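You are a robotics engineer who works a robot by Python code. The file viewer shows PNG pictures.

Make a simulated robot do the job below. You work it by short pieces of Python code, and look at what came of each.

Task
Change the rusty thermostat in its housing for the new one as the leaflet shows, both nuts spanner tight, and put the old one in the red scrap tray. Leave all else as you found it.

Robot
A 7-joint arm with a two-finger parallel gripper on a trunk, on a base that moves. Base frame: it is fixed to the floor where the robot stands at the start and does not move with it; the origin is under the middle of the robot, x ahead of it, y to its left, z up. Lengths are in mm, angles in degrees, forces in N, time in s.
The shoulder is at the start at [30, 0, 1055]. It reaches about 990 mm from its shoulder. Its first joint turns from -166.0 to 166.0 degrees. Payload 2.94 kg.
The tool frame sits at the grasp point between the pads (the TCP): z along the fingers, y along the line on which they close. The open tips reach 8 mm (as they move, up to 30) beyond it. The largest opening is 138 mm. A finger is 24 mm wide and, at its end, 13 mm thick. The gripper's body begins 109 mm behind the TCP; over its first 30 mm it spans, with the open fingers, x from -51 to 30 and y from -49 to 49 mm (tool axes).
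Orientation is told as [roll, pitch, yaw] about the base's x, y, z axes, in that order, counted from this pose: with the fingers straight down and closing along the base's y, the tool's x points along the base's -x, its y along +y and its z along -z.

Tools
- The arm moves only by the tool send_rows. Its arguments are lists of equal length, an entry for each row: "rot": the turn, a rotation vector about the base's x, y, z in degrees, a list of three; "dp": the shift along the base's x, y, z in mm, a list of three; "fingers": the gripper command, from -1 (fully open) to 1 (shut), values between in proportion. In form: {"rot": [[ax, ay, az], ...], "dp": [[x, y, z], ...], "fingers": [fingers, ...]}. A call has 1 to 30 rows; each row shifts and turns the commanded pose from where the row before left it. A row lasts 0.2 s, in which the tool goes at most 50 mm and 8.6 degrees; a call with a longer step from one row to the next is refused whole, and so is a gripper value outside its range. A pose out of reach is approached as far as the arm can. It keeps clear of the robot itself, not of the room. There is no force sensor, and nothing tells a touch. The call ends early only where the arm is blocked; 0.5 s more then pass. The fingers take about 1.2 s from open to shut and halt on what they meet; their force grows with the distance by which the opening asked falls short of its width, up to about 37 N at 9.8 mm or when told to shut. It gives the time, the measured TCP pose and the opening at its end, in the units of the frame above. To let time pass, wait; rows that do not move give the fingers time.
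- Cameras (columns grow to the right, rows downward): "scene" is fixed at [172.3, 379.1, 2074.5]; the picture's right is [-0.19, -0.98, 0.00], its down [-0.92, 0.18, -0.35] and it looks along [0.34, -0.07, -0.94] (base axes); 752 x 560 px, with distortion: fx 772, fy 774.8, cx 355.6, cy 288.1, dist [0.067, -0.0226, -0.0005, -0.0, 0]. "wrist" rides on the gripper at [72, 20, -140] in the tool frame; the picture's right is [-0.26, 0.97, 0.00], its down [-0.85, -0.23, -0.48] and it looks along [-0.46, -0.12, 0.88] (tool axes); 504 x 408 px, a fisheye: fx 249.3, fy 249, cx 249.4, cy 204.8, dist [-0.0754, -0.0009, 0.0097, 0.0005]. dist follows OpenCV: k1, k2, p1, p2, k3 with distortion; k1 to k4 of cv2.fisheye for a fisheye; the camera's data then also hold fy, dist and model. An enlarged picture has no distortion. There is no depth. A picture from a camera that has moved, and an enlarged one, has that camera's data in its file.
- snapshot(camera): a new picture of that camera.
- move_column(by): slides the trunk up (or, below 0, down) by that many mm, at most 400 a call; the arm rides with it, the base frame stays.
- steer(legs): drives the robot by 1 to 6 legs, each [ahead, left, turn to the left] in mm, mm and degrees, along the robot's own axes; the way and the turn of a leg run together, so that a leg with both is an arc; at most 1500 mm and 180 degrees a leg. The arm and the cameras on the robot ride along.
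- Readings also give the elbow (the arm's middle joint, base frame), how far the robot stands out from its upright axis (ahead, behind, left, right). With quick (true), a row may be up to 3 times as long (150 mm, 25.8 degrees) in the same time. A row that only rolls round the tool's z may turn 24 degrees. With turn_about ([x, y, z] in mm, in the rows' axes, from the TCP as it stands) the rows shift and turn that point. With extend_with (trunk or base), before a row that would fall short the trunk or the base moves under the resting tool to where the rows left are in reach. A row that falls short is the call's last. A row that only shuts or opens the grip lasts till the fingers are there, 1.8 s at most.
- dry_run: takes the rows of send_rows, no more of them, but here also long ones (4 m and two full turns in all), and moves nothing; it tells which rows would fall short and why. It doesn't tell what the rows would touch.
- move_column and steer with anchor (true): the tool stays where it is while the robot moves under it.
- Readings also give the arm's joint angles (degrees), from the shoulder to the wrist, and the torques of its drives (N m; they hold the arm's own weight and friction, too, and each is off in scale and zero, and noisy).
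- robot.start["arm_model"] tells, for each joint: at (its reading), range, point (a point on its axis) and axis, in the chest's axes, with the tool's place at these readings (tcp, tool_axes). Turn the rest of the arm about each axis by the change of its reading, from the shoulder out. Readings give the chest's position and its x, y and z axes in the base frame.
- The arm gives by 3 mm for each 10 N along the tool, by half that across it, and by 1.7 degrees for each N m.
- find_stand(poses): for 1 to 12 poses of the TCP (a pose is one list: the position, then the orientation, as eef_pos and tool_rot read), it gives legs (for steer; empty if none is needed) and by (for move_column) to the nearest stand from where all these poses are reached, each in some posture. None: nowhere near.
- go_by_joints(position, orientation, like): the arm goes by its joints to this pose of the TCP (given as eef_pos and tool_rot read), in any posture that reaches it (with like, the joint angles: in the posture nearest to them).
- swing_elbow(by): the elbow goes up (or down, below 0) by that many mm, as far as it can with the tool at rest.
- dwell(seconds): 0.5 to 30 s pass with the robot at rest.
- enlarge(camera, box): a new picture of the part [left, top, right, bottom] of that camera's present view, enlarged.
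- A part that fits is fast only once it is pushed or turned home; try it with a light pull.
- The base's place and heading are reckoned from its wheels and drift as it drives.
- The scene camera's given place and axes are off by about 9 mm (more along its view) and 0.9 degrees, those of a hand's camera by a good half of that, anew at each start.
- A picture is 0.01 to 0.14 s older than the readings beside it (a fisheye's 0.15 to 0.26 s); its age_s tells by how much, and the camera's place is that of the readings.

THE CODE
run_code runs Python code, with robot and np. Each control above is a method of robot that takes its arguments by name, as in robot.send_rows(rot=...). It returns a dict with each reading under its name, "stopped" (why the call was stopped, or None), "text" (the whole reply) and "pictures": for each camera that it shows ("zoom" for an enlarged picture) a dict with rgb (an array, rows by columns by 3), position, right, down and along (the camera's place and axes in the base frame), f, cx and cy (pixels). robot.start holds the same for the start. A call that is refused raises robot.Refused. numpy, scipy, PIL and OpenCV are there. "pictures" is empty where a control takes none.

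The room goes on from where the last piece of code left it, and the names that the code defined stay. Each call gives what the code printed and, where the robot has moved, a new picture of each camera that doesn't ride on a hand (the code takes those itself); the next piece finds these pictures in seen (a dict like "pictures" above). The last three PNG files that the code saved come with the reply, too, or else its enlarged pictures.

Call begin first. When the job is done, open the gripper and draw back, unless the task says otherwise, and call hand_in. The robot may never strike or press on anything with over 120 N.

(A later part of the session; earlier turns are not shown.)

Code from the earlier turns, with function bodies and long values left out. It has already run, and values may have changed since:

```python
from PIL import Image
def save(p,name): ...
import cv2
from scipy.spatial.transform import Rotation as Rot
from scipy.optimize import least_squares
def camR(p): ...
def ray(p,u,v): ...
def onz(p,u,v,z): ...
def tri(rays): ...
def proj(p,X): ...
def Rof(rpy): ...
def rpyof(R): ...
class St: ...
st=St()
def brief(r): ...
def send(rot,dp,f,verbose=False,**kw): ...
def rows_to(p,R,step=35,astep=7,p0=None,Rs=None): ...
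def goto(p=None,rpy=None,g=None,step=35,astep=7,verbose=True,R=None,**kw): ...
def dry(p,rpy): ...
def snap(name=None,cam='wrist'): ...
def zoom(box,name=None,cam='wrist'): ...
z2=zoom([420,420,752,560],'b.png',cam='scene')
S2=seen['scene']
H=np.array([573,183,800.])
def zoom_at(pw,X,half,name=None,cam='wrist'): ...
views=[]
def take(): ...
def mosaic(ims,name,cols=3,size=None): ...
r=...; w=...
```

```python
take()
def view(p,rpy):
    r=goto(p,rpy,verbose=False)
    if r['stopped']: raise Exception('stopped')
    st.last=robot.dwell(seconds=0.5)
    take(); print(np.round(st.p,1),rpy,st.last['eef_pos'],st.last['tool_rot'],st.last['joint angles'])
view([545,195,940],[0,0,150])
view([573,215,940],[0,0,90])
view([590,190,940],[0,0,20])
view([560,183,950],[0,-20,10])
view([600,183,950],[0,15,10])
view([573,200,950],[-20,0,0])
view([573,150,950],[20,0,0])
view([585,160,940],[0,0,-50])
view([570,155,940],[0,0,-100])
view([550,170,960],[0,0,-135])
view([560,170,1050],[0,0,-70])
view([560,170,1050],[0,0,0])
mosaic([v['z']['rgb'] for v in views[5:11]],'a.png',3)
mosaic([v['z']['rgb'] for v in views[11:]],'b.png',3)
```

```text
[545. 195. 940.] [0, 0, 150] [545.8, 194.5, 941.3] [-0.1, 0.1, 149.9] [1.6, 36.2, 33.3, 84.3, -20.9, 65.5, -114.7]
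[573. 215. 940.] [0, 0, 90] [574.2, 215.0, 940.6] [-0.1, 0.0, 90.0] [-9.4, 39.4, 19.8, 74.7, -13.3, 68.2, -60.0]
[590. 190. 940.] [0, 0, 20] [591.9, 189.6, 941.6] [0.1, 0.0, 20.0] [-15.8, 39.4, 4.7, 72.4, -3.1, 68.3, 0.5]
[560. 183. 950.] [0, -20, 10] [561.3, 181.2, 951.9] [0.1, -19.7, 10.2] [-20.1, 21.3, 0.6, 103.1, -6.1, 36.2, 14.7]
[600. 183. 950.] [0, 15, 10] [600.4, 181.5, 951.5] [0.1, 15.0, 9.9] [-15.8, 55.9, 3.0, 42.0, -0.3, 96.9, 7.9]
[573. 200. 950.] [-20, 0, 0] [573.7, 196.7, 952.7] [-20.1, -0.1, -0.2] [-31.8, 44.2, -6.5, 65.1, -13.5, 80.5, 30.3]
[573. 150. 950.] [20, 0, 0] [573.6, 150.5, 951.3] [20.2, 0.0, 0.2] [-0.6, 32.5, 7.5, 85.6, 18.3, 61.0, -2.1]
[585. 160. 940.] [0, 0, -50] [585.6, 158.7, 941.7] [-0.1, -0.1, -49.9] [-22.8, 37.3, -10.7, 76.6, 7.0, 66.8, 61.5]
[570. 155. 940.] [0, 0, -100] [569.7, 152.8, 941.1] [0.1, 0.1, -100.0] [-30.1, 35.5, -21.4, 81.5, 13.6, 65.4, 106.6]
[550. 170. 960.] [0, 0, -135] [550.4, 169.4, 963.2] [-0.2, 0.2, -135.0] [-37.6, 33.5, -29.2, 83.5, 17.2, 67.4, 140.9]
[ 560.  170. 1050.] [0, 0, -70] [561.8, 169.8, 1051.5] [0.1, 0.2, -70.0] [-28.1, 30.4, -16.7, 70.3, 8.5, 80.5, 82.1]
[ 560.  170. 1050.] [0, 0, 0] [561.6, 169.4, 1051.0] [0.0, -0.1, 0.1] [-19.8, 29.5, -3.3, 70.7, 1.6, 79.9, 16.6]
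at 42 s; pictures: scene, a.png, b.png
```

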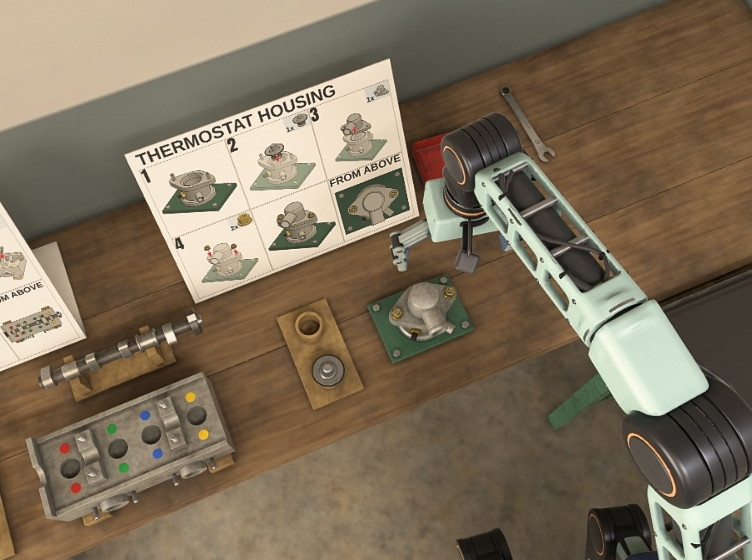

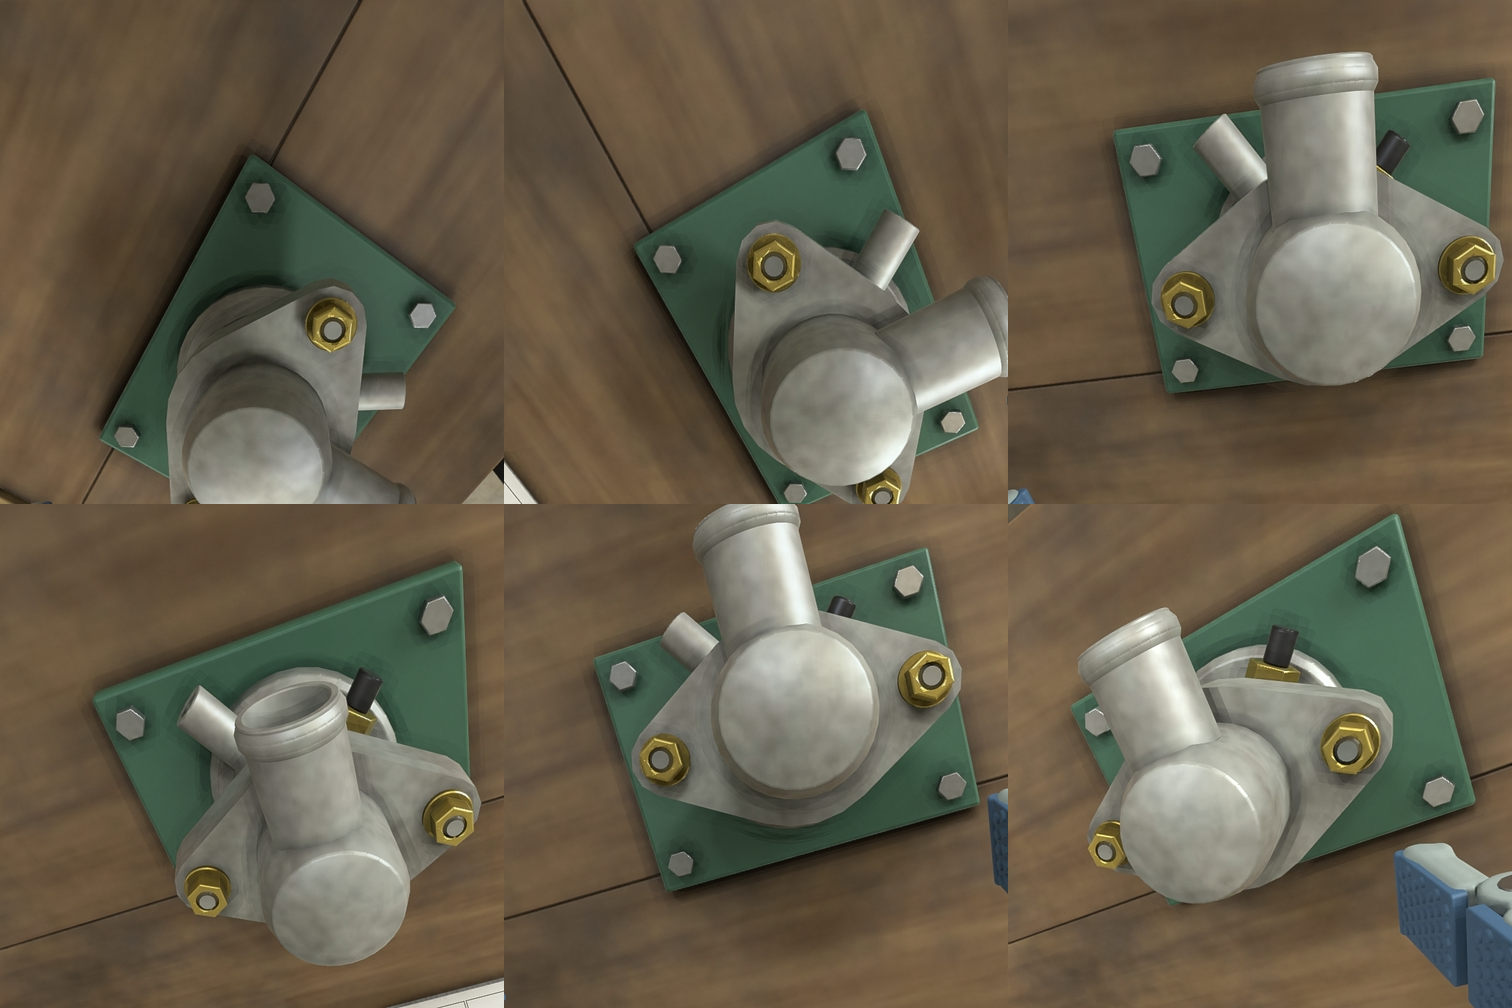

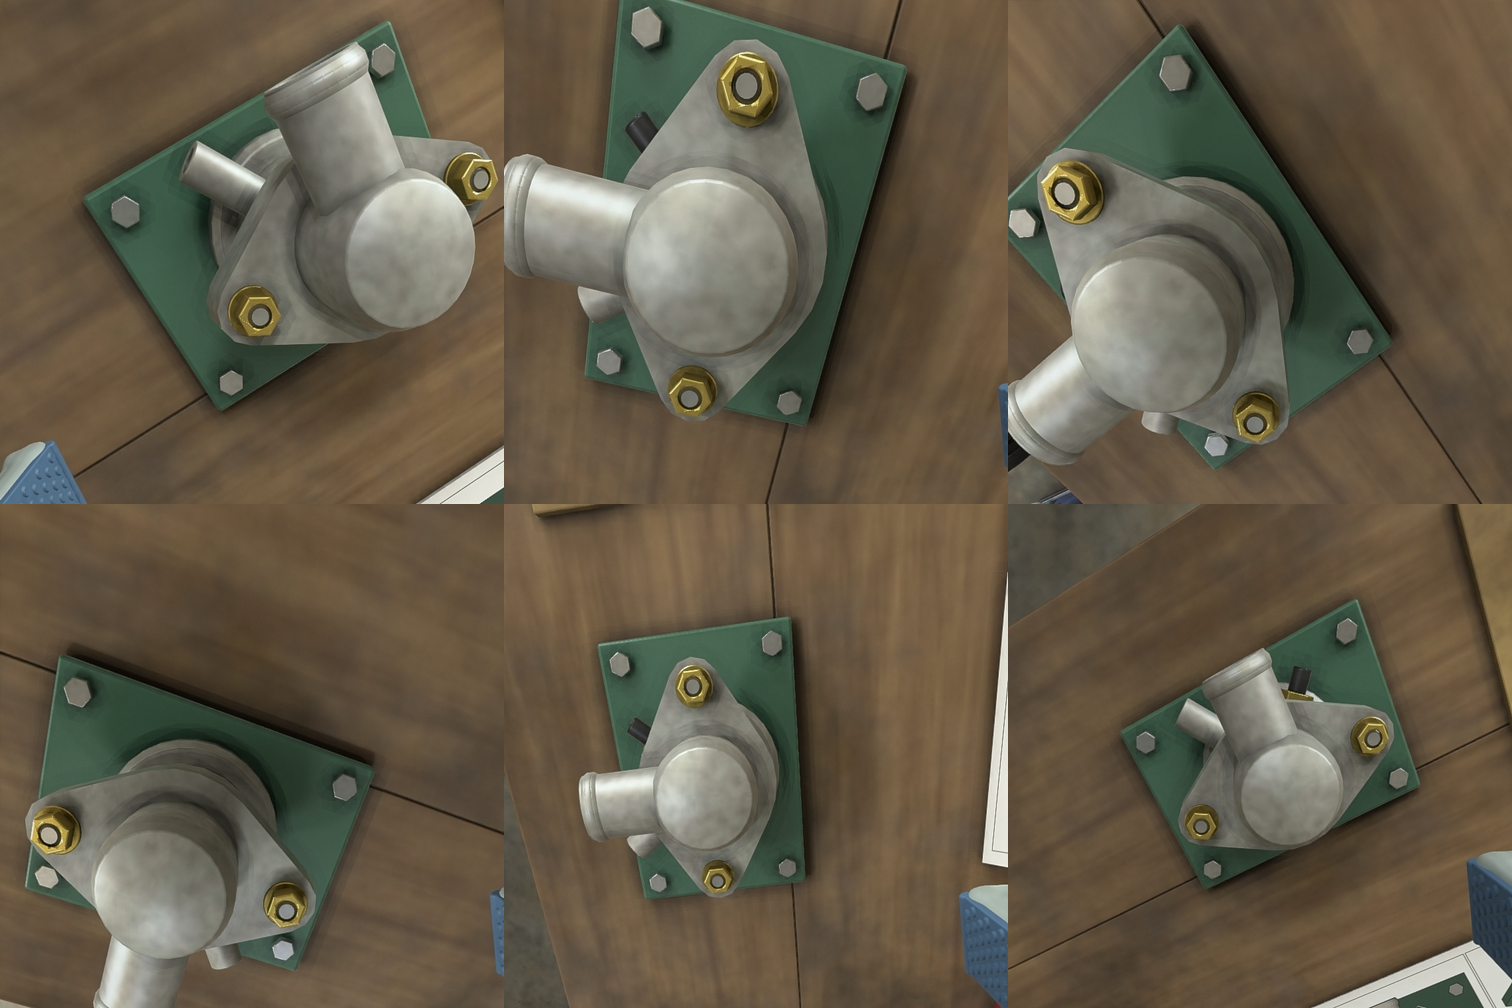

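```python
from scipy.ndimage import map_coordinates, gaussian_filter
man={0:dict(NL=(370,92),NR=(125,235),FL=(434,278),FR=(211,390),SL=(401,216),SR=(182,332)),
1:dict(NR=(223,143),NL=(464,258),FR=(163,324),FL=(381,412),SR=(214,275),SL=(427,368)),
2:dict(NR=(352,189),FR=(178,249),FL=(256,474),NL=(403,433),SR=(276,278),SL=(335,486)),
4:dict(),
3:dict(FR=(251,206),NR=(394,309),FL=(129,419),SR=(316,322)),
5:dict(FR=(260,198),NR=(423,315),FL=(127,436),SR=(331,330)),
6:dict(NR=(347,154),FR=(163,259),NL=(448,422),SR=(270,267)),
7:dict(NR=(136,160),NL=(460,116),FL=(453,339),FR=(177,370),SL=(467,270),SR=(176,305)),
8:dict(NR=(130,220),NL=(437,111),SL=(455,323),SR=(206,398)),
9:dict(NR=(119,172),NL=(405,77),FL=(448,282),FR=(177,360),SL=(428,175),SR=(156,257)),
10:dict(NL=(365,63),FL=(430,287),SL=(340,246),SR=(96,347)),
11:dict(NR=(125,212),NL=(383,60),FR=(231,382),SL=(480,179),SR=(259,316)),
12:dict(NL=(143,27),FL=(367,92),NR=(105,361),FR=(285,402),SL=(241,86),SR=(186,398)),
13:dict(FL=(167,73),FR=(352,341),NR=(208,445),SL=(56,193),SR=(248,424)),
14:dict(FL=(77,188),FR=(344,283),NR=(283,445),SL=(49,330),SR=(286,407)),
15:dict(NL=(116,160),FL=(267,138),NR=(154,379),FR=(283,363),SL=(189,183),SR=(213,377)),
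16:dict(NL=(338,127),NR=(137,238),FL=(390,274),FR=(204,365),SL=(365,234),SR=(193,323))}
names=['NL','NR','FL','FR','SL','SR']
F={n:tri([ray(views[i]['z'],*m[n]) for i,m in man.items() if n in m])[0] for n in names}
print(F)
def with_pose(p,pos,Rc):
    q=dict(p); q['position']=np.array(pos); q['right'],q['down'],q['along']=Rc[:,0],Rc[:,1],Rc[:,2]; return q
def rv(x): return Rot.from_rotvec(x,degrees=True).as_matrix()
def ortho_(R):
    U,_,Vt=np.linalg.svd(R); return U@Vt
CN=np.array([72,20,-140.]); RN=ortho_(np.mean([v['w']['Rt'].T@camR(v['w']) for v in views],0))
def fit(obs,src):
    def base(v):
        if src=='cam':
            Rt=camR(v['w'])@RN.T; return v['w']['position']-Rt@CN,Rt
        if src=='tcp': return v['w']['tcp'],v['w']['Rt']
        return v['cmdp'],v['cmdR']
    idx=[i for i in obs if len(obs[i])>=3]
    def res(x,split=False):
        out=[];o2=[]
        for k,i in enumerate(idx):
            v=views[i]; p,Rt=base(v); e=x[24+6*k:30+6*k]
            Rt2=rv(e[3:])@Rt
            c=with_pose(v['z'],p+e[:3]+Rt2@(CN+x[:3]),Rt2@RN@rv(x[3:6]))
            for n,uv in obs[i].items():
                j=names.index(n); out+=list((proj(c,x[6+3*j:9+3*j])[0]-uv)/0.4)
            o2+=list(e[:3]/0.7)+list(e[3:]/0.12)
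        return (np.array(out),np.array(o2)) if split else np.array(out+o2)
    x0=np.concatenate([np.zeros(6)]+[F[n] for n in names]+[np.zeros(6*len(idx))])
    s=least_squares(res,x0); a,b=res(s.x,True)
    E=s.x[24:].reshape(-1,6)
    cov=np.linalg.inv(s.jac.T@s.jac)
    print(src,'he',s.x[:6],'sd',np.sqrt(np.diag(cov))[:6],'px rms',0.4*a.std(),'pose sd',E.std(0),'cost',s.cost)
    return s.x,idx
for src in ['cam','tcp','cmd']:
    x,idx=fit(man,src); print(x[6:24].reshape(6,3))
```

```text
{'NL': array([497.64, 254.14, 815.19]), 'NR': array([522.5 , 134.66, 815.67]), 'FL': array([579.01, 270.87, 816.42]), 'FR': array([603.88, 151.8 , 816.83]), 'SL': array([541.73, 246.45, 886.74]), 'SR': array([559.89, 159.17, 887.75])}
cam he [ 2.33  2.26 -8.06 -0.12 -0.15 -0.02] sd [0.47 0.37 1.71 0.06 0.12 0.22] px rms 0.35449941870303586 pose sd [0.75 0.54 0.61 0.08 0.14 0.19] cost 119.55480918861322
[[495.17 257.25 812.94]
 [520.73 133.21 812.91]
 [579.51 274.58 813.23]
 [605.32 150.76 813.06]
 [540.77 249.36 887.06]
 [559.54 158.63 887.22]]
tcp he [ 2.74  1.72 -9.8  -0.12 -0.14 -0.07] sd [0.47 0.37 1.71 0.06 0.12 0.22] px rms 0.36751780263144473 pose sd [0.81 0.69 0.48 0.09 0.14 0.21] cost 131.72069296184446
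[[494.74 256.87 815.73]
 [520.22 133.62 815.66]
 [578.52 274.16 816.03]
 [604.3  151.13 815.82]
 [540.06 249.09 889.42]
 [558.79 158.95 889.54]]
cmd he [ 2.15  1.4  -6.63  0.02 -0.18 -0.09] sd [0.46 0.37 1.71 0.06 0.12 0.22] px rms 0.3647503872042397 pose sd [0.99 0.59 0.39 0.11 0.18 0.17] cost 133.59725431408316
[[493.92 257.69 810.56]
 [519.34 134.21 809.9 ]
 [577.83 275.06 810.26]
 [603.65 151.75 810.05]
 [539.39 249.92 884.2 ]
 [558.13 159.66 884.14]]
at 42 s; pictures: none, as the robot has not moved
```

```python
x,idx=fit(man,'cam')
F={n:x[6+3*j:9+3*j].copy() for j,n in enumerate(names)}
def posed(i,x,idx,key='z'):
    v=views[i]; Rt=camR(v['w'])@RN.T; p=v['w']['position']-Rt@CN
    e=x[24+6*idx.index(i):30+6*idx.index(i)]; Rt2=rv(e[3:])@Rt
    return with_pose(v[key],p+e[:3]+Rt2@(CN+x[:3]),Rt2@RN@rv(x[3:6]))
def ortho(c,X,half,res=0.1,ex=(0,-1,0),ey=(-1,0,0)):
    # picture of a plane through X: right = ex, down = ey
    g=np.arange(-half,half+res/2,res); a,b=np.meshgrid(g,g)
    P=np.array(X,float)+a[...,None]*np.array(ex,float)+b[...,None]*np.array(ey,float)
    uv=proj(c,P.reshape(-1,3)).reshape(a.shape+(2,)).astype(np.float32)
    return cv2.remap(np.asarray(c['rgb']).astype(np.uint8),uv[...,0],uv[...,1],cv2.INTER_CUBIC)
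ims=[]
for n in ['SL','SR','NL']:
    for i in [7,8,9,10,12,13]:
        ims.append(ortho(posed(i,x,idx),F[n],12.5))
mosaic(ims,'a.png',6)
zl=zoom([70,190,190,310],'b.png'); zr=zoom([320,140,440,260],'c.png')
```

```text
cam he [ 2.33  2.26 -8.06 -0.12 -0.15 -0.02] sd [0.47 0.37 1.71 0.06 0.12 0.22] px rms 0.35449941870303586 pose sd [0.75 0.54 0.61 0.08 0.14 0.19] cost 119.55480918861322
at 42 s; pictures: a.png, b.png, c.png
```

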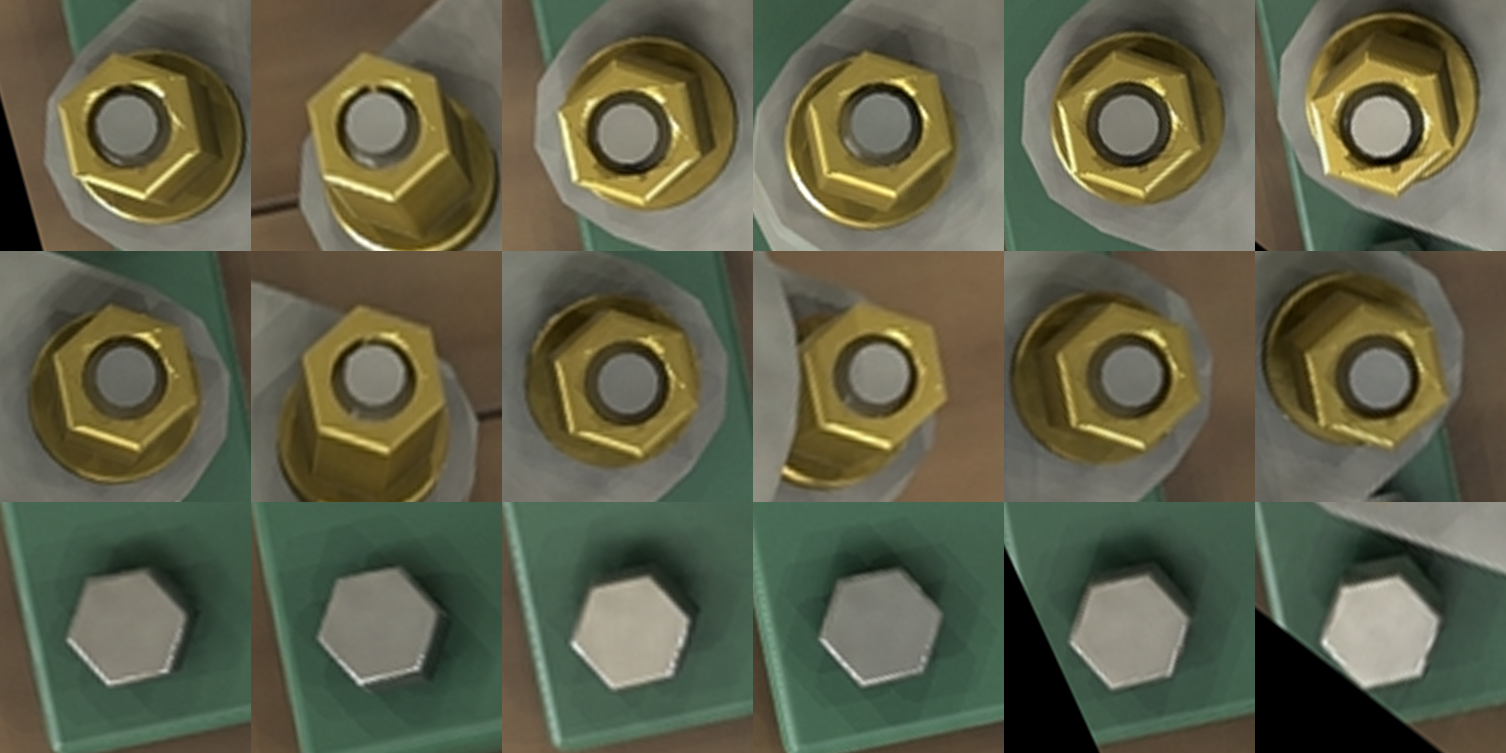

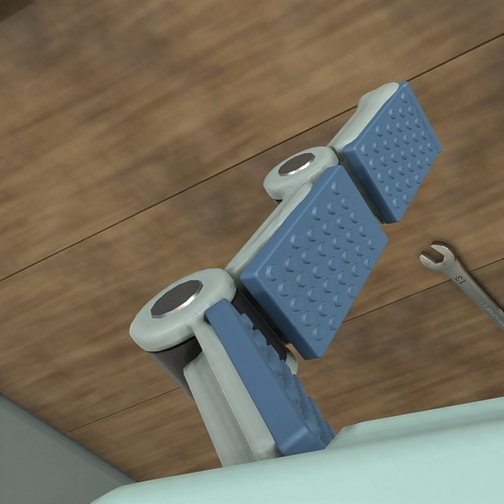

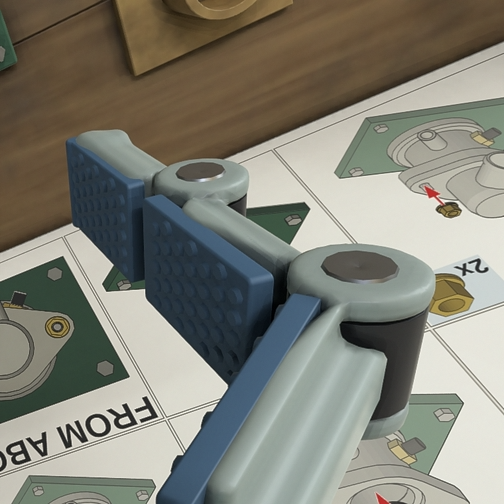

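```python
def grip(g,n=1,verbose=True):
    r=send([[0,0,0]]*n,[[0,0,0]]*n,[g]*n)
    if verbose: print('g',g,'open',r['opening'],'t',r['t'])
    return r
fing=[]
for g in [0,0.4,0.7,0.8,1.0]:
    r=grip(g,2); st.last=robot.dwell(seconds=0.5); print(st.last['opening'])
    hw=70 if g>0 else 90
    zz=zoom([250-hw,200-hw,250+hw,200+hw]); zz['open']=st.last['opening']; fing.append(zz)
w=snap()
mosaic([f['rgb'] for f in fing]+[w['rgb']],'a.png',3)
```

```text
g 0 open 69.0 t 43.6
69.0
g 0.4 open 41.6 t 45.1
41.6
g 0.7 open 20.9 t 46.4
20.9
g 0.8 open 13.6 t 47.8
13.6
g 1.0 open 0.0 t 49.0
0.0
at 50 s; pictures: scene, a.png
```

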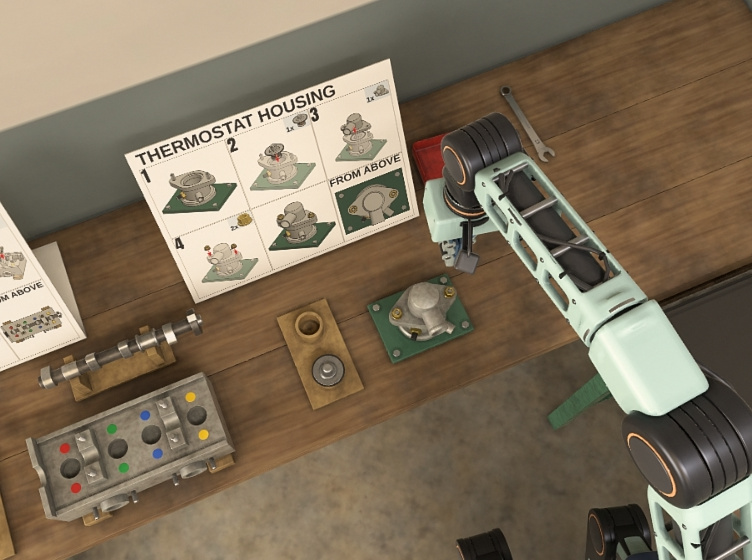

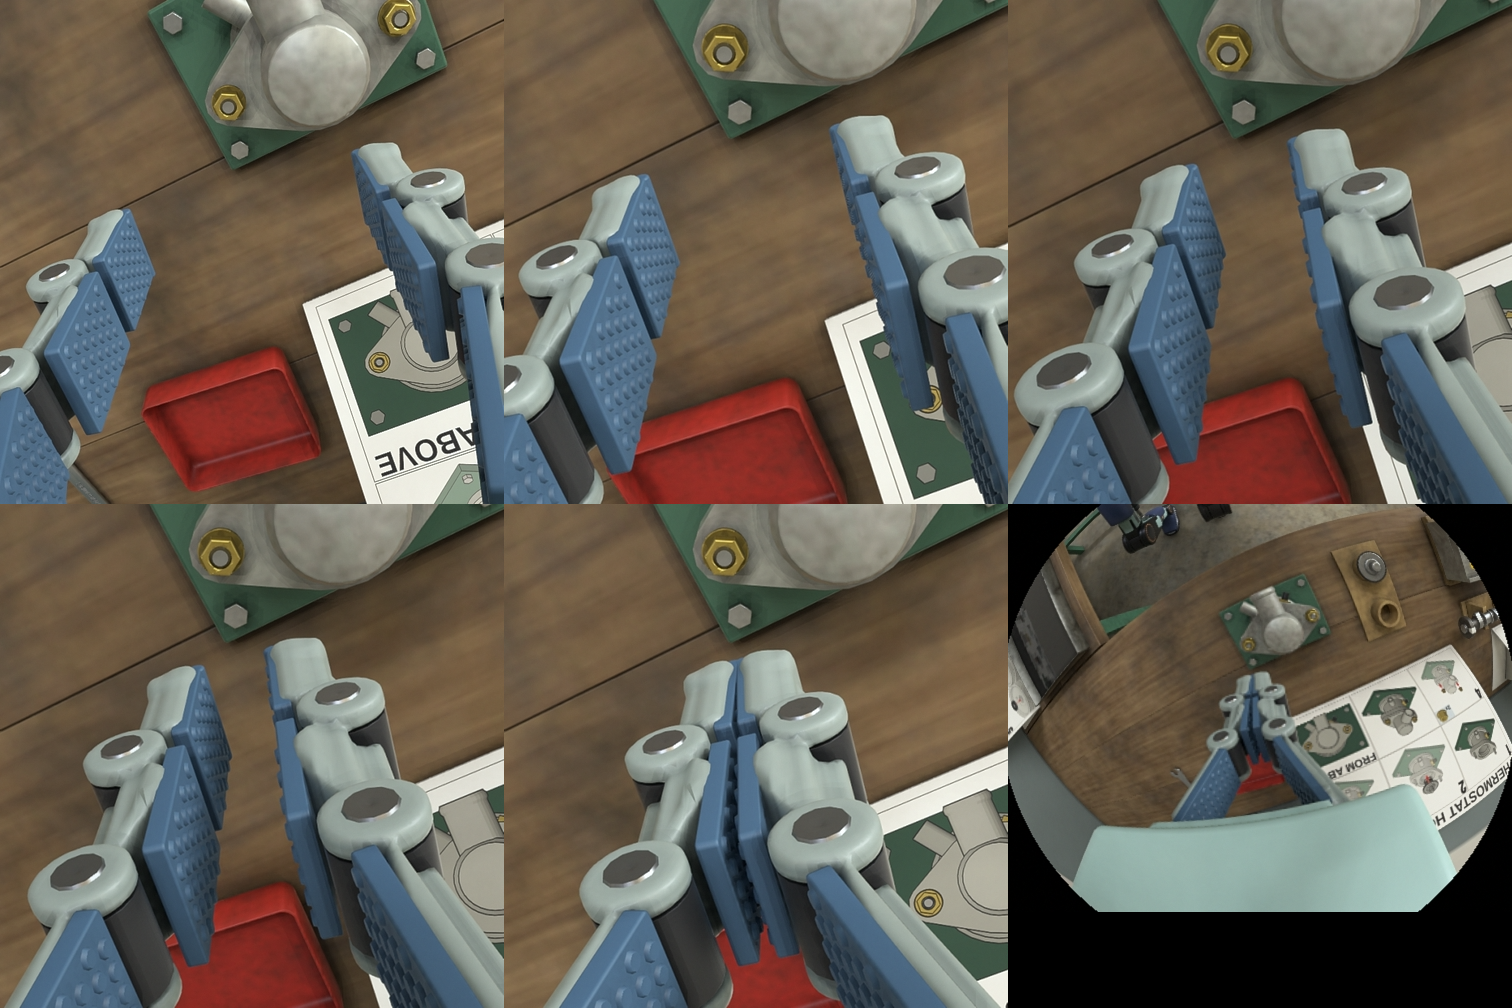

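```python
HEp=CN+x[:3]; HER=RN@rv(x[3:6])
def intool(p): return with_pose(p,HEp,HER)
def onplane(p,u,v,ax,val):
    o,d=ray(p,u,v); return o+d*(val-o[ax])/d[ax]
for p,op,L,Rr in [(zl,137.9,[(405,84),(443,148),(348,149),(398,221)],None),(zr,137.9,None,[(66,139),(73,225),(128,181),(138,281)]),
   (fing[0],69,[(129,209),(155,272),(96,261),(135,328)],[(353,151),(364,218)]),
   (fing[1],41.6,[(648-504,176),(679-504,262),(617-504,240),(662-504,335)],[(830-504,126)]),
   (fing[2],20.9,[(1196-1008,165),(1224-1008,253),(1175-1008,232),(1212-1008,326)],[(1288-1008,139)]),
   (fing[3],13.6,[(203,667-504),(231,754-504),(185,733-504),(221,829-504)],[(264,648-504)])]:
    print(op)
    for uv in (L or []): print('   L',onplane(intool(p),*uv,1,-op/2), onplane(intool(p),*uv,0,12 if uv in (L[0],L[2]) else -12))
    for uv in (Rr or []): print('   R',onplane(intool(p),*uv,1,op/2), onplane(intool(p),*uv,0,12 if Rr.index(uv)%2==0 else -12))
```

```text
137.9
   L [ 11.48 -68.95   6.8 ] [ 12.   -68.2    5.52]
   L [-12.52 -68.95   8.86] [-12.   -68.4    7.91]
   L [ 13.35 -68.95 -27.95] [ 12.   -70.97 -25.29]
   L [-10.69 -68.95 -26.07] [-12.   -70.35 -24.2 ]
137.9
   R [13.89 68.95  3.38] [12.   70.41  8.1 ]
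   R [-9.88 68.95  3.67] [-12.    70.13   7.5 ]
   R [ 16.39  68.95 -31.69] [ 12.    72.49 -22.87]
   R [ -4.73  68.95 -34.64] [-12.    73.24 -24.21]
69
   L [ 11.2  -34.5   29.06] [ 12.   -33.78  26.82]
   L [-12.62 -34.5   30.08] [-12.   -34.09  28.8 ]
   L [ 14.54 -34.5  -11.51] [ 12.   -36.91  -5.71]
   L [-10.66 -34.5   -5.5 ] [-12.   -35.39  -3.25]
   R [19.21 34.5   6.86] [12.   36.1  27.11]
   R [-4.25 34.5  15.11] [-12.    35.71  31.2 ]
41.6
   L [ 10.79 -20.8   30.76] [ 12.   -19.98  27.35]
   L [-12.58 -20.8   31.04] [-12.   -20.51  29.85]
   L [ 14.45 -20.8   -9.36] [ 12.   -22.56  -3.68]
   L [-10.63 -20.8   -4.38] [-12.   -21.5   -2.06]
   R [-4908.6     20.8  14033.48] [12.   22.24 29.34]
20.9
   L [ 10.27 -10.45  31.99] [12.   -9.57 27.14]
   L [-12.75 -10.45  30.89] [-12.   -10.17  29.35]
   L [ 13.68 -10.45 -10.01] [ 12.   -11.36  -6.17]
   L [ -9.41 -10.45  -7.07] [-12.   -11.46  -2.7 ]
   R [ 4.48 10.45 49.91] [12.   11.72 28.61]
13.6
   L [10.23 -6.8  30.9 ] [12.   -6.   25.96]
   L [-13.13  -6.8   31.33] [-12.    -6.43  29.02]
   L [ 13.96  -6.8  -11.28] [12.   -7.75 -6.83]
   L [-9.19 -6.8  -8.54] [-12.    -7.78  -3.84]
   R [ 6.57  6.8  43.38] [12.    8.04 28.05]
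at 50 s; pictures: none, as the robot has not moved
```

```python
H=np.array([550,204,860.])
grip(-1,2)
goto([440,200,1000],[0,-20,10],verbose=False)
view([430,190,930],[0,-45,10])
views[-1]['z2']=zoom_at(views[-1]['w'],[550,204,880],60,'a.png')
goto([450,260,990],[0,-30,-10],verbose=False)
view([460,290,950],[0,-40,-45])
views[-1]['z2']=zoom_at(views[-1]['w'],[550,204,880],60,'b.png')
goto([450,200,1000],[0,-30,10],verbose=False)
view([490,100,950],[0,-40,60])
views[-1]['z2']=zoom_at(views[-1]['w'],[550,204,880],60,'c.png')
```

```text
g -1 open 138.0 t 51.3
[430. 190. 930.] [0, -45, 10] [431.3, 189.2, 931.6] [-0.4, -44.9, 10.3] [-5.2, 5.3, 32.1, 146.1, -119.9, 24.4, 140.1]
[460. 290. 950.] [0, -40, -45] [460.2, 288.8, 951.6] [0.0, -40.3, -44.9] [-33.5, 34.0, 27.2, 96.2, -56.4, 75.9, 129.3]
[490. 100. 950.] [0, -40, 60] [491.0, 99.8, 951.1] [0.2, -40.0, 59.9] [72.5, 65.9, 94.8, 124.4, -58.3, 41.2, -13.6]
at 65 s; pictures: scene, a.png, b.png, c.png
```

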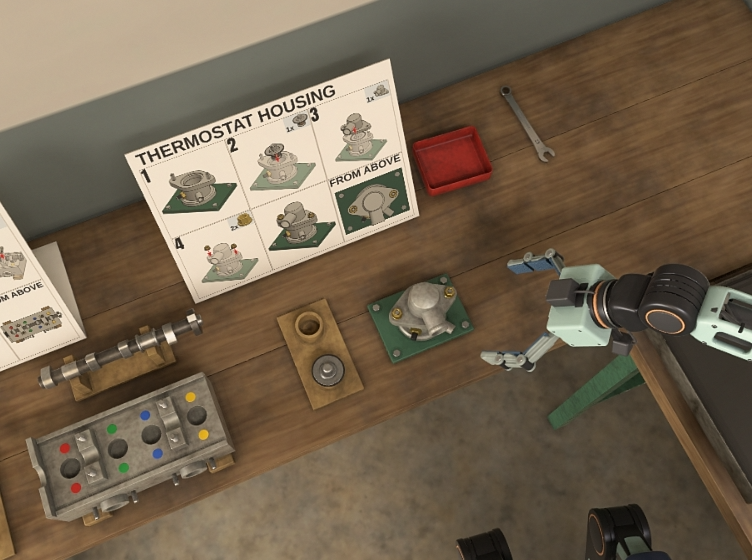

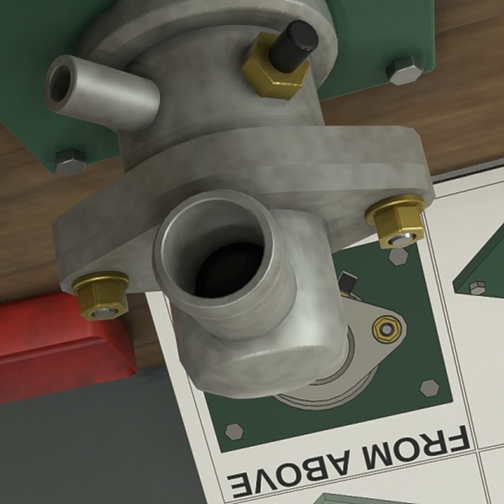

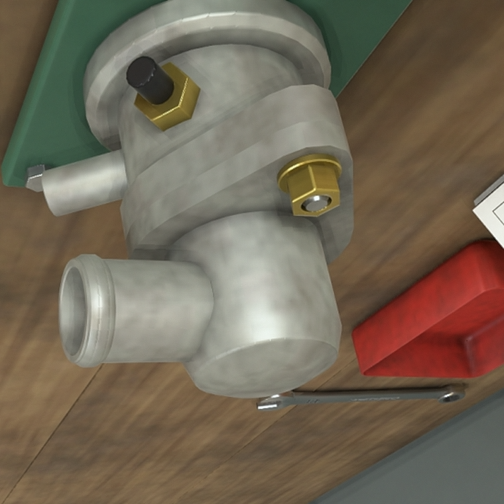

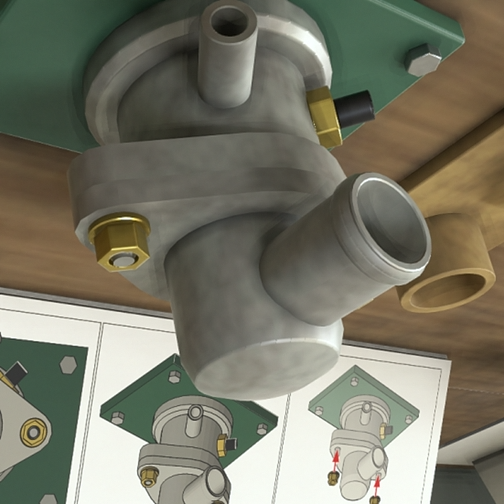

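```python
print(st.last['elbow'])
r=goto([480,120,1030],[0,-15,40]); print(r['elbow'])
r=goto([500,170,1030],[0,0,10]); print(r['elbow'])
r=robot.swing_elbow(by=200); st.last=r; brief(r); print(r['elbow'])
```

```text
[160.4, -300.2, 1202.4]
t 66.0 pos [482.0, 119.3, 1032.1] rot [0.2, -14.9, 39.8] open 138.0 stopped None
   q [57.1, 40.2, 95.6, 108.2, -43.3, 65.0, 10.1] tau [0.07, -8.61, 6.67, -6.56, -0.04, -0.51, 0.04]
[183.7, -173.0, 1333.9]
t 67.4 pos [502.4, 169.8, 1030.7] rot [-0.4, 0.1, 9.8] open 138.0 stopped None
   q [26.6, 38.6, 72.5, 87.5, -37.2, 81.4, 38.3] tau [0.26, -14.0, 6.09, -6.5, 0.01, -0.05, -0.01]
[250.2, -73.3, 1330.3]
t 68.7 pos [501.9, 169.8, 1031.2] rot [-0.2, -0.1, 10.1] open 138.0 stopped None
   q [6.4, 23.8, 35.6, 87.6, -14.4, 73.1, 21.0] tau [0.71, -13.91, 2.46, -7.79, -0.05, -0.07, 0.06]
[200.5, 1.9, 1370.2]
at 69 s; pictures: scene
```

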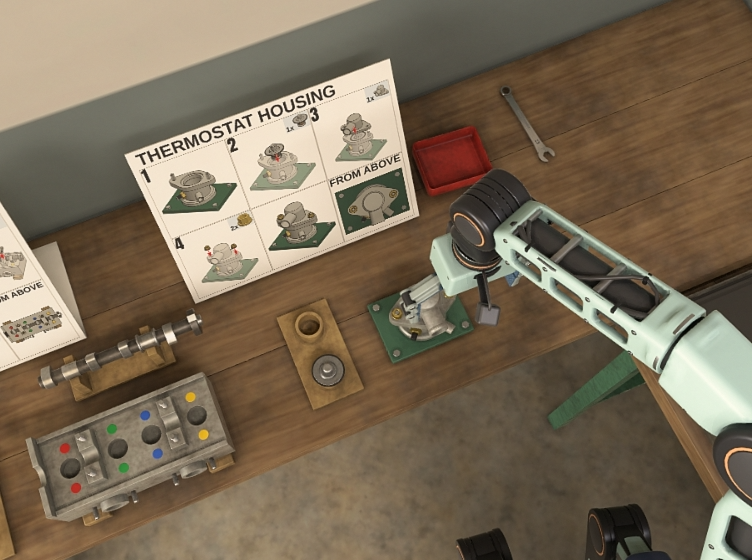

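```python
def hexpts(af,ang,m=5):
    P=[];N=[]
    for k in range(6):
        a=np.radians(ang+60*k); n=np.array([np.cos(a),np.sin(a),0]); t=np.array([-n[1],n[0],0])
        for s in np.linspace(-0.2,0.2,m): P.append(n*af/2+t*af*s); N.append(n)
    return np.array(P),np.array(N)
def circpts(r,m=30):
    a=np.linspace(0,2*np.pi,m,endpoint=False); N=np.stack([np.cos(a),np.sin(a),0*a],1); return N*r,N
def gray(p):
    if 'gray' not in p: p['gray']=gaussian_filter(np.asarray(p['rgb'],float).min(2),0.6)
    return p['gray']
def samp(g,uv): return map_coordinates(g,[uv[...,1],uv[...,0]],order=1,mode='nearest')
def findfeat(c,X,P,N,rng=12,d=0.35):
    g=gray(c); u0=proj(c,X)[0]; h,w_=g.shape
    a=proj(c,X+P-d*N); b=proj(c,X+P+d*N)
    def score(s):
        I=samp(g,a[None]+s[:,None]); O=samp(g,b[None]+s[:,None])
        q=(I-O)/(I+O+10); return np.tanh(q*4).mean(1)
    gr=np.arange(-rng,rng+.01,1.0); s=np.stack(np.meshgrid(gr,gr),-1).reshape(-1,2); sc=score(s); s0=s[sc.argmax()]
    gr=np.arange(-1.5,1.51,0.1); s=s0+np.stack(np.meshgrid(gr,gr),-1).reshape(-1,2); sc=score(s)
    wgt=np.clip(sc-(sc.max()-0.03),0,None); s1=(s*wgt[:,None]).sum(0)/wgt.sum()
    bb=b+s1; inside=bb.min()>1 and bb[:,0].max()<w_-2 and bb[:,1].max()<h-2
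    return u0+s1,(sc.max() if inside else 0)
# bolt orientation
for n in names[:4]:
    best=[]
    for ang in range(0,60,3):
        best.append(np.mean([findfeat(posed(i,x,idx),F[n],*hexpts(10.8,ang),rng=2)[1] for i in (0,7,9,16)]))
    print(n,3*np.argmax(best),np.max(best))
for af in (10.2,10.5,10.8,11.1,11.4): print(af,np.mean([findfeat(posed(i,x,idx),F['NL'],*hexpts(af,42),rng=2,d=.25)[1] for i in (0,7,9,16)]))
for r_ in (2.7,2.9,3.0,3.1,3.3): print(r_,np.mean([findfeat(posed(i,x,idx),F['SL'],*circpts(r_),rng=2,d=.25)[1] for i in (0,7,9,16,12)]))
```

```text
NL 12 0.8182591061695381
NR 12 0.7453064722198177
FL 12 0.76607739407047
FR 12 0.7494893417795452
10.2 0.36607584423571554
10.5 0.42906190573199976
10.8 0.463814867193843
11.1 0.46999869243207626
11.4 0.4522045033645483
2.7 0.5214232501081938
2.9 0.7917579479239131
3.0 0.8440796673161717
3.1 0.8618504260480238
3.3 0.8084001096460393
at 69 s; pictures: none, as the robot has not moved
```

```python
TM={n:hexpts(10.9,11.7) for n in names[:4]}; TM.update(SL=circpts(3.05),SR=circpts(3.05))
def camof(p,use='cam'):
    Rt=camR(p)@RN.T; t=p['position']-Rt@CN
    return with_pose(p,t+Rt@HEp,Rt@HER)
obs={}
for i,v in enumerate(views):
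    c=posed(i,x,idx) if i in idx else camof(v['z'])
    o={}
    for n in names:
        uv,sc=findfeat(c,F[n],*TM[n],rng=3 if i in idx else 9,d=0.3)
        if sc>0.55 and (i not in idx or n in man[i]): o[n]=uv
        if i not in idx: print(i,n,uv-proj(c,F[n])[0],round(sc,2))
    obs[i]=o
for src in ['cam','tcp','cmd']:
    x2,idx2=fit(obs,src); print(x2[6:24].reshape(6,3))
print(idx2)
```

```text
4 NL [1.3  0.63] 0
4 NR [1.82 1.28] 0.79
4 FL [1.33 0.14] 0.68
4 FR [2.59 0.79] 0.77
4 SL [2.07 0.47] 0
4 SR [3.03 0.88] 0.93
17 NL [0.39 3.24] 0.66
17 NR [1.88 2.5 ] 0.56
17 FL [-0.27  2.21] 0.54
17 FR [0.6  1.67] 0.28
17 SL [0.28 2.43] 0.4
17 SR [0.92 0.98] 0.31
18 NL [2.5  3.02] 0.61
18 NR [0.94 1.87] 0.24
18 FL [1.69 2.69] 0.59
18 FR [8.98 5.94] 0.02
18 SL [2.14 3.1 ] 0.42
18 SR [-2.17  8.01] 0.02
19 NL [-0.12  4.09] 0.56
19 NR [1.79 5.43] 0.65
19 FL [0.01 6.86] 0.05
19 FR [1.09 3.97] 0.68
19 SL [8.41 2.53] 0.15
19 SR [1.3  4.77] 0.53
cam he [ 1.76  1.64 -9.23  0.01 -0.09  0.05] sd [0.45 0.34 1.66 0.06 0.1  0.18] px rms 0.1379027427909287 pose sd [0.78 0.57 0.48 0.05 0.09 0.17] cost 57.1843835632799
[[495.2  256.98 814.98]
 [520.65 133.41 815.04]
 [579.57 274.37 815.09]
 [605.09 150.72 815.06]
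 [540.87 248.91 889.41]
 [559.46 158.66 889.4 ]]
tcp he [  2.29   1.19 -10.89   0.03  -0.07  -0.  ] sd [0.45 0.34 1.66 0.06 0.1  0.18] px rms 0.14614599525225408 pose sd [0.77 0.61 0.42 0.06 0.08 0.18] cost 60.96024950497829
[[494.37 257.07 816.02]
 [519.9  133.58 815.89]
 [578.66 274.52 816.18]
 [604.34 150.98 816.  ]
 [540.05 249.04 890.53]
 [558.72 158.91 890.42]]
cmd he [ 1.53  0.94 -7.74  0.13 -0.18  0.09] sd [0.44 0.34 1.66 0.06 0.1  0.18] px rms 0.15485143668906065 pose sd [0.98 0.5  0.47 0.08 0.13 0.16] cost 70.35503760558558
[[494.16 257.53 812.5 ]
 [519.26 134.52 812.31]
 [578.12 274.74 812.27]
 [603.37 151.63 812.38]
 [539.68 249.49 886.56]
 [558.06 159.7  886.4 ]]
[0, 1, 2, 3, 4, 5, 6, 7, 8, 9, 10, 11, 12, 13, 14, 15, 16, 19]
at 69 s; pictures: none, as the robot has not moved
```

```python
for i,ns in {17:['NL','NR','FL','FR','SL','SR'],18:['NL','NR','FL','SL'],19:['NL','NR','FR','SR']}.items():
    c=camof(views[i]['z']); obs[i]={n:findfeat(c,F[n],*TM[n],rng=7,d=0.5)[0] for n in ns}
fobs=[(zl,137.9,-1,12,(405,84)),(zl,137.9,-1,-12,(443,148)),(zr,137.9,1,12,(66,139)),(zr,137.9,1,-12,(73,225)),
(fing[0],69,-1,12,(129,209)),(fing[0],69,-1,-12,(155,272)),(fing[0],69,1,12,(353,151)),(fing[0],69,1,-12,(364,218)),
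(fing[1],41.6,-1,12,(144,176)),(fing[1],41.6,-1,-12,(175,262)),(fing[1],41.6,1,12,(326,126)),
(fing[2],20.9,-1,12,(188,165)),(fing[2],20.9,-1,-12,(216,253)),(fing[2],20.9,1,12,(280,139)),
(fing[3],13.6,-1,12,(203,163)),(fing[3],13.6,-1,-12,(231,250)),(fing[3],13.6,1,12,(264,144))]
ops=[137.9,69,41.6,20.9,13.6]
def base_avg(v):
    Rt=camR(v['w'])@RN.T; p=v['w']['position']-Rt@CN
    return (p+v['w']['tcp'])/2, ortho_(Rt+v['w']['Rt'])
idx=sorted(obs)
def res(x,split=False):
    out=[];o2=[];o3=[]
    for k,i in enumerate(idx):
        v=views[i]; p,Rt=base_avg(v); e=x[24+6*k:30+6*k]; Rt2=rv(e[3:])@Rt
        c=with_pose(v['z'],p+e[:3]+Rt2@(CN+x[:3]),Rt2@RN@rv(x[3:6]))
        for n,uv in obs[i].items():
            j=names.index(n); out+=list((proj(c,x[6+3*j:9+3*j])[0]-uv)/(0.2 if i<17 else 0.6))
        o2+=list(e[:3]/0.6)+list(e[3:]/0.12)
    y=x[-7:]
    for p,op,s,xx,uv in fobs:
        c=with_pose(p,CN+x[:3],RN@rv(x[3:6]))
        o3+=list((proj(c,[np.sign(xx)*y[5],s*(op/2+y[6]),y[ops.index(op)]])[0]-uv)/1.5)
    o3+=[(y[0]-7.7)/0.7,y[6]/0.3]
    return (np.array(out),np.array(o2),np.array(o3)) if split else np.array(out+o2+o3)
x0=np.concatenate([x2[:24],np.zeros(6*len(idx)),[8,29,29,29,29,12,0]])
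s=least_squares(res,x0); x=s.x; a,b,c_=res(x,True)
print('he',x[:6],'sd',np.sqrt(np.diag(np.linalg.inv(s.jac.T@s.jac)))[:6],a.std(),b.std(),c_.std(),'tips',x[-7:])
F={n:x[6+3*j:9+3*j].copy() for j,n in enumerate(names)}; print(F)
HEp=CN+x[:3]; HER=RN@rv(x[3:6])
truep={}
for k,i in enumerate(idx):
    v=views[i]; p,Rt=base_avg(v); e=x[24+6*k:30+6*k]; truep[i]=(p+e[:3],rv(e[3:])@Rt)
    print(i,'avg',e,'cmd',truep[i][0]-v['cmdp'],Rot.from_matrix(truep[i][1]@v['cmdR'].T).as_rotvec(degrees=True))
def camv(i,key='z'):
    p,Rt=truep[i]; return with_pose(views[i][key],p+Rt@HEp,Rt@HER)
```

```text
he [ 1.99  1.29 -8.19 -0.01 -0.13  0.13] sd [0.25 0.19 0.75 0.04 0.06 0.08] 0.35789401727957004 1.0053852948994741 0.7144237840015106 tips [ 7.27 28.56 29.23 28.77 28.1  11.63  0.38]
{'NL': array([495.23, 256.83, 814.92]), 'NR': array([520.36, 133.75, 814.92]), 'FL': array([579.27, 274.01, 815.  ]), 'FR': array([604.5 , 150.83, 814.85]), 'SL': array([540.68, 248.76, 888.91]), 'SR': array([559.07, 158.81, 888.83])}
0 avg [-2.15 -0.19  0.4  -0.14  0.41  0.16] cmd [-2.28 -2.02  1.59] [-0.31  0.68  0.06]
1 avg [ 0.08  0.41  0.08  0.08  0.02 -0.68] cmd [ 0.74 -1.74  2.33] [-0.08  0.01 -0.5 ]
2 avg [ 0.44 -0.61  0.2   0.08 -0.07 -0.34] cmd [ 1.88 -0.61  1.64] [-0.06 -0.25 -0.37]
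3 avg [-0.48 -0.14 -0.94  0.03  0.02 -0.36] cmd [ 1.35 -0.12  3.27] [ 0.06 -0.24 -0.28]
4 avg [ 0.17 -0.08 -0.25 -0.03  0.    0.1 ] cmd [ 1.35 -0.23  3.05] [ 0.05 -0.23 -0.05]
5 avg [ 0.32 -0.34  0.26  0.02 -0.02  0.06] cmd [ 1.4  -1.73  1.72] [ 0.05 -0.19 -0.03]
6 avg [-0.45 -0.34  0.17  0.03  0.05  0.02] cmd [ 1.59 -0.52  1.34] [0.01 0.03 0.05]
7 avg [ 0.06  0.27 -0.09 -0.02 -0.    0.11] cmd [ 1.74 -0.91  1.84] [ 0.11 -0.01  0.18]
8 avg [ 0.43  0.97  0.42  0.04 -0.11  0.08] cmd [ 1.71 -0.87  3.04] [0.09 0.13 0.34]
9 avg [ 0.7   0.65 -0.81  0.09 -0.03  0.1 ] cmd [ 1.25 -0.76  1.65] [ 0.19 -0.03  0.02]
10 avg [-0.05  0.7  -0.17 -0.09  0.02  0.06] cmd [ 0.59 -1.7   2.52] [-0.12 -0.05 -0.12]
11 avg [ 0.53 -0.67  0.38  0.03 -0.11  0.02] cmd [ 1.2  -1.05  1.62] [ 0.23 -0.09  0.22]
12 avg [ 0.15  0.46 -0.35  0.01  0.01  0.  ] cmd [ 0.88 -1.29  1.87] [-0.04  0.04  0.05]
13 avg [-0.53 -0.28  0.89  0.01 -0.04  0.11] cmd [-0.37 -1.16  2.45] [ 0.15 -0.16  0.09]
14 avg [-0.26 -0.38 -0.25  0.01 -0.08  0.07] cmd [ 0.59 -1.06  2.89] [ 0.27 -0.07  0.09]
15 avg [ 0.7  -0.53  0.16 -0.06 -0.06  0.18] cmd [ 2.16 -0.47  2.21] [ 0.05 -0.05  0.18]
16 avg [ 0.21  0.22 -0.09 -0.   -0.09  0.13] cmd [ 1.31 -1.02  1.9 ] [ 0.02 -0.18  0.19]
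17 avg [ 0.02  0.16  0.06 -0.05  0.02  0.07] cmd [ 1.53 -0.8   0.9 ] [-0.33  0.08  0.11]
18 avg [ 0.26 -0.17  0.31 -0.03  0.01  0.07] cmd [ 0.84 -0.91  1.9 ] [-0.27 -0.2   0.11]
19 avg [-0.15 -0.1  -0.39 -0.05 -0.    0.02] cmd [ 1.57 -0.73  0.74] [-0.02  0.15  0.05]
at 69 s; pictures: none, as the robot has not moved
```

```python
idx=[i for i in sorted(obs) if i>3]
x0=np.concatenate([x[:24],np.zeros(6*len(idx)),x[-7:]])
s=least_squares(res,x0); x=s.x; a,b,c_=res(x,True)
print('he',x[:6],'sd',np.sqrt(np.diag(np.linalg.inv(s.jac.T@s.jac)))[:6],a.std(),b.std(),c_.std(),'tips',x[-7:])
F={n:x[6+3*j:9+3*j].copy() for j,n in enumerate(names)}; print(F)
HEp=CN+x[:3]; HER=RN@rv(x[3:6])
D=[]
for k,i in enumerate(idx):
    v=views[i]; p,Rt=base_avg(v); e=x[24+6*k:30+6*k]; truep[i]=(p+e[:3],rv(e[3:])@Rt)
    D.append(np.r_[truep[i][0]-v['cmdp'],Rot.from_matrix(truep[i][1]@v['cmdR'].T).as_rotvec(degrees=True),truep[i][0]-v['w']['tcp']])
print(np.mean(D,0),np.std(D,0))
C0=(F['SL']+F['SR'])/2; d=F['SL']-F['SR']; hang=np.degrees(np.arctan2(d[1],d[0]))-90; print(C0,hang,np.linalg.norm(d))
def vertview(c,X,half,res=0.1,up=0):
    d=np.array(X)-c['position']; d[2]=0; d/=np.linalg.norm(d)
    return ortho(c,X,half,res,ex=(d[1],-d[0],0),ey=(0,0,-1))
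def grid(im,half,res,step=5):
    im=im.copy(); n=im.shape[0]
    for k in np.arange(-np.floor(half/step)*step,half+.01,step):
        j=int(round((k+half)/res)); col=(255,0,0) if k==0 else (0,255,255)
        ov=im.copy(); cv2.line(ov,(j,0),(j,n),col,1); cv2.line(ov,(0,j),(n,j),col,1); im=cv2.addWeighted(ov,0.45,im,0.55,0)
    return im
mosaic([grid(vertview(camv(17,'z2'),F['SL'],25),25,.1),grid(vertview(camv(18,'z2'),F['SL'],25),25,.1),grid(vertview(camv(19,'z2'),F['SR'],25),25,.1)],'a.png',3)
mosaic([grid(vertview(camv(i,'z2'),C0,60,.16),60,.16,10) for i in (17,18)],'b.png',2)
```

```text
he [ 1.93  1.17 -8.11 -0.03 -0.1   0.12] sd [0.26 0.21 0.75 0.05 0.06 0.08] 0.31238171423058814 0.5359958025190704 0.714534538289396 tips [ 7.19 28.33 28.97 28.51 27.84 11.62  0.34]
{'NL': array([495.21, 256.8 , 815.12]), 'NR': array([520.17, 133.8 , 815.16]), 'FL': array([579.2 , 273.88, 815.14]), 'FR': array([604.24, 150.77, 815.07]), 'SL': array([540.63, 248.69, 889.01]), 'SR': array([558.9 , 158.79, 888.93])}
[ 1.08 -0.98  1.96  0.03 -0.03  0.02  0.17 -0.12  0.26] [0.58 0.39 0.68 0.16 0.12 0.11 0.33 0.81 0.57]
[549.76 203.74 888.97] 11.484143145384948 91.74224614455957
at 69 s; pictures: a.png, b.png
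```

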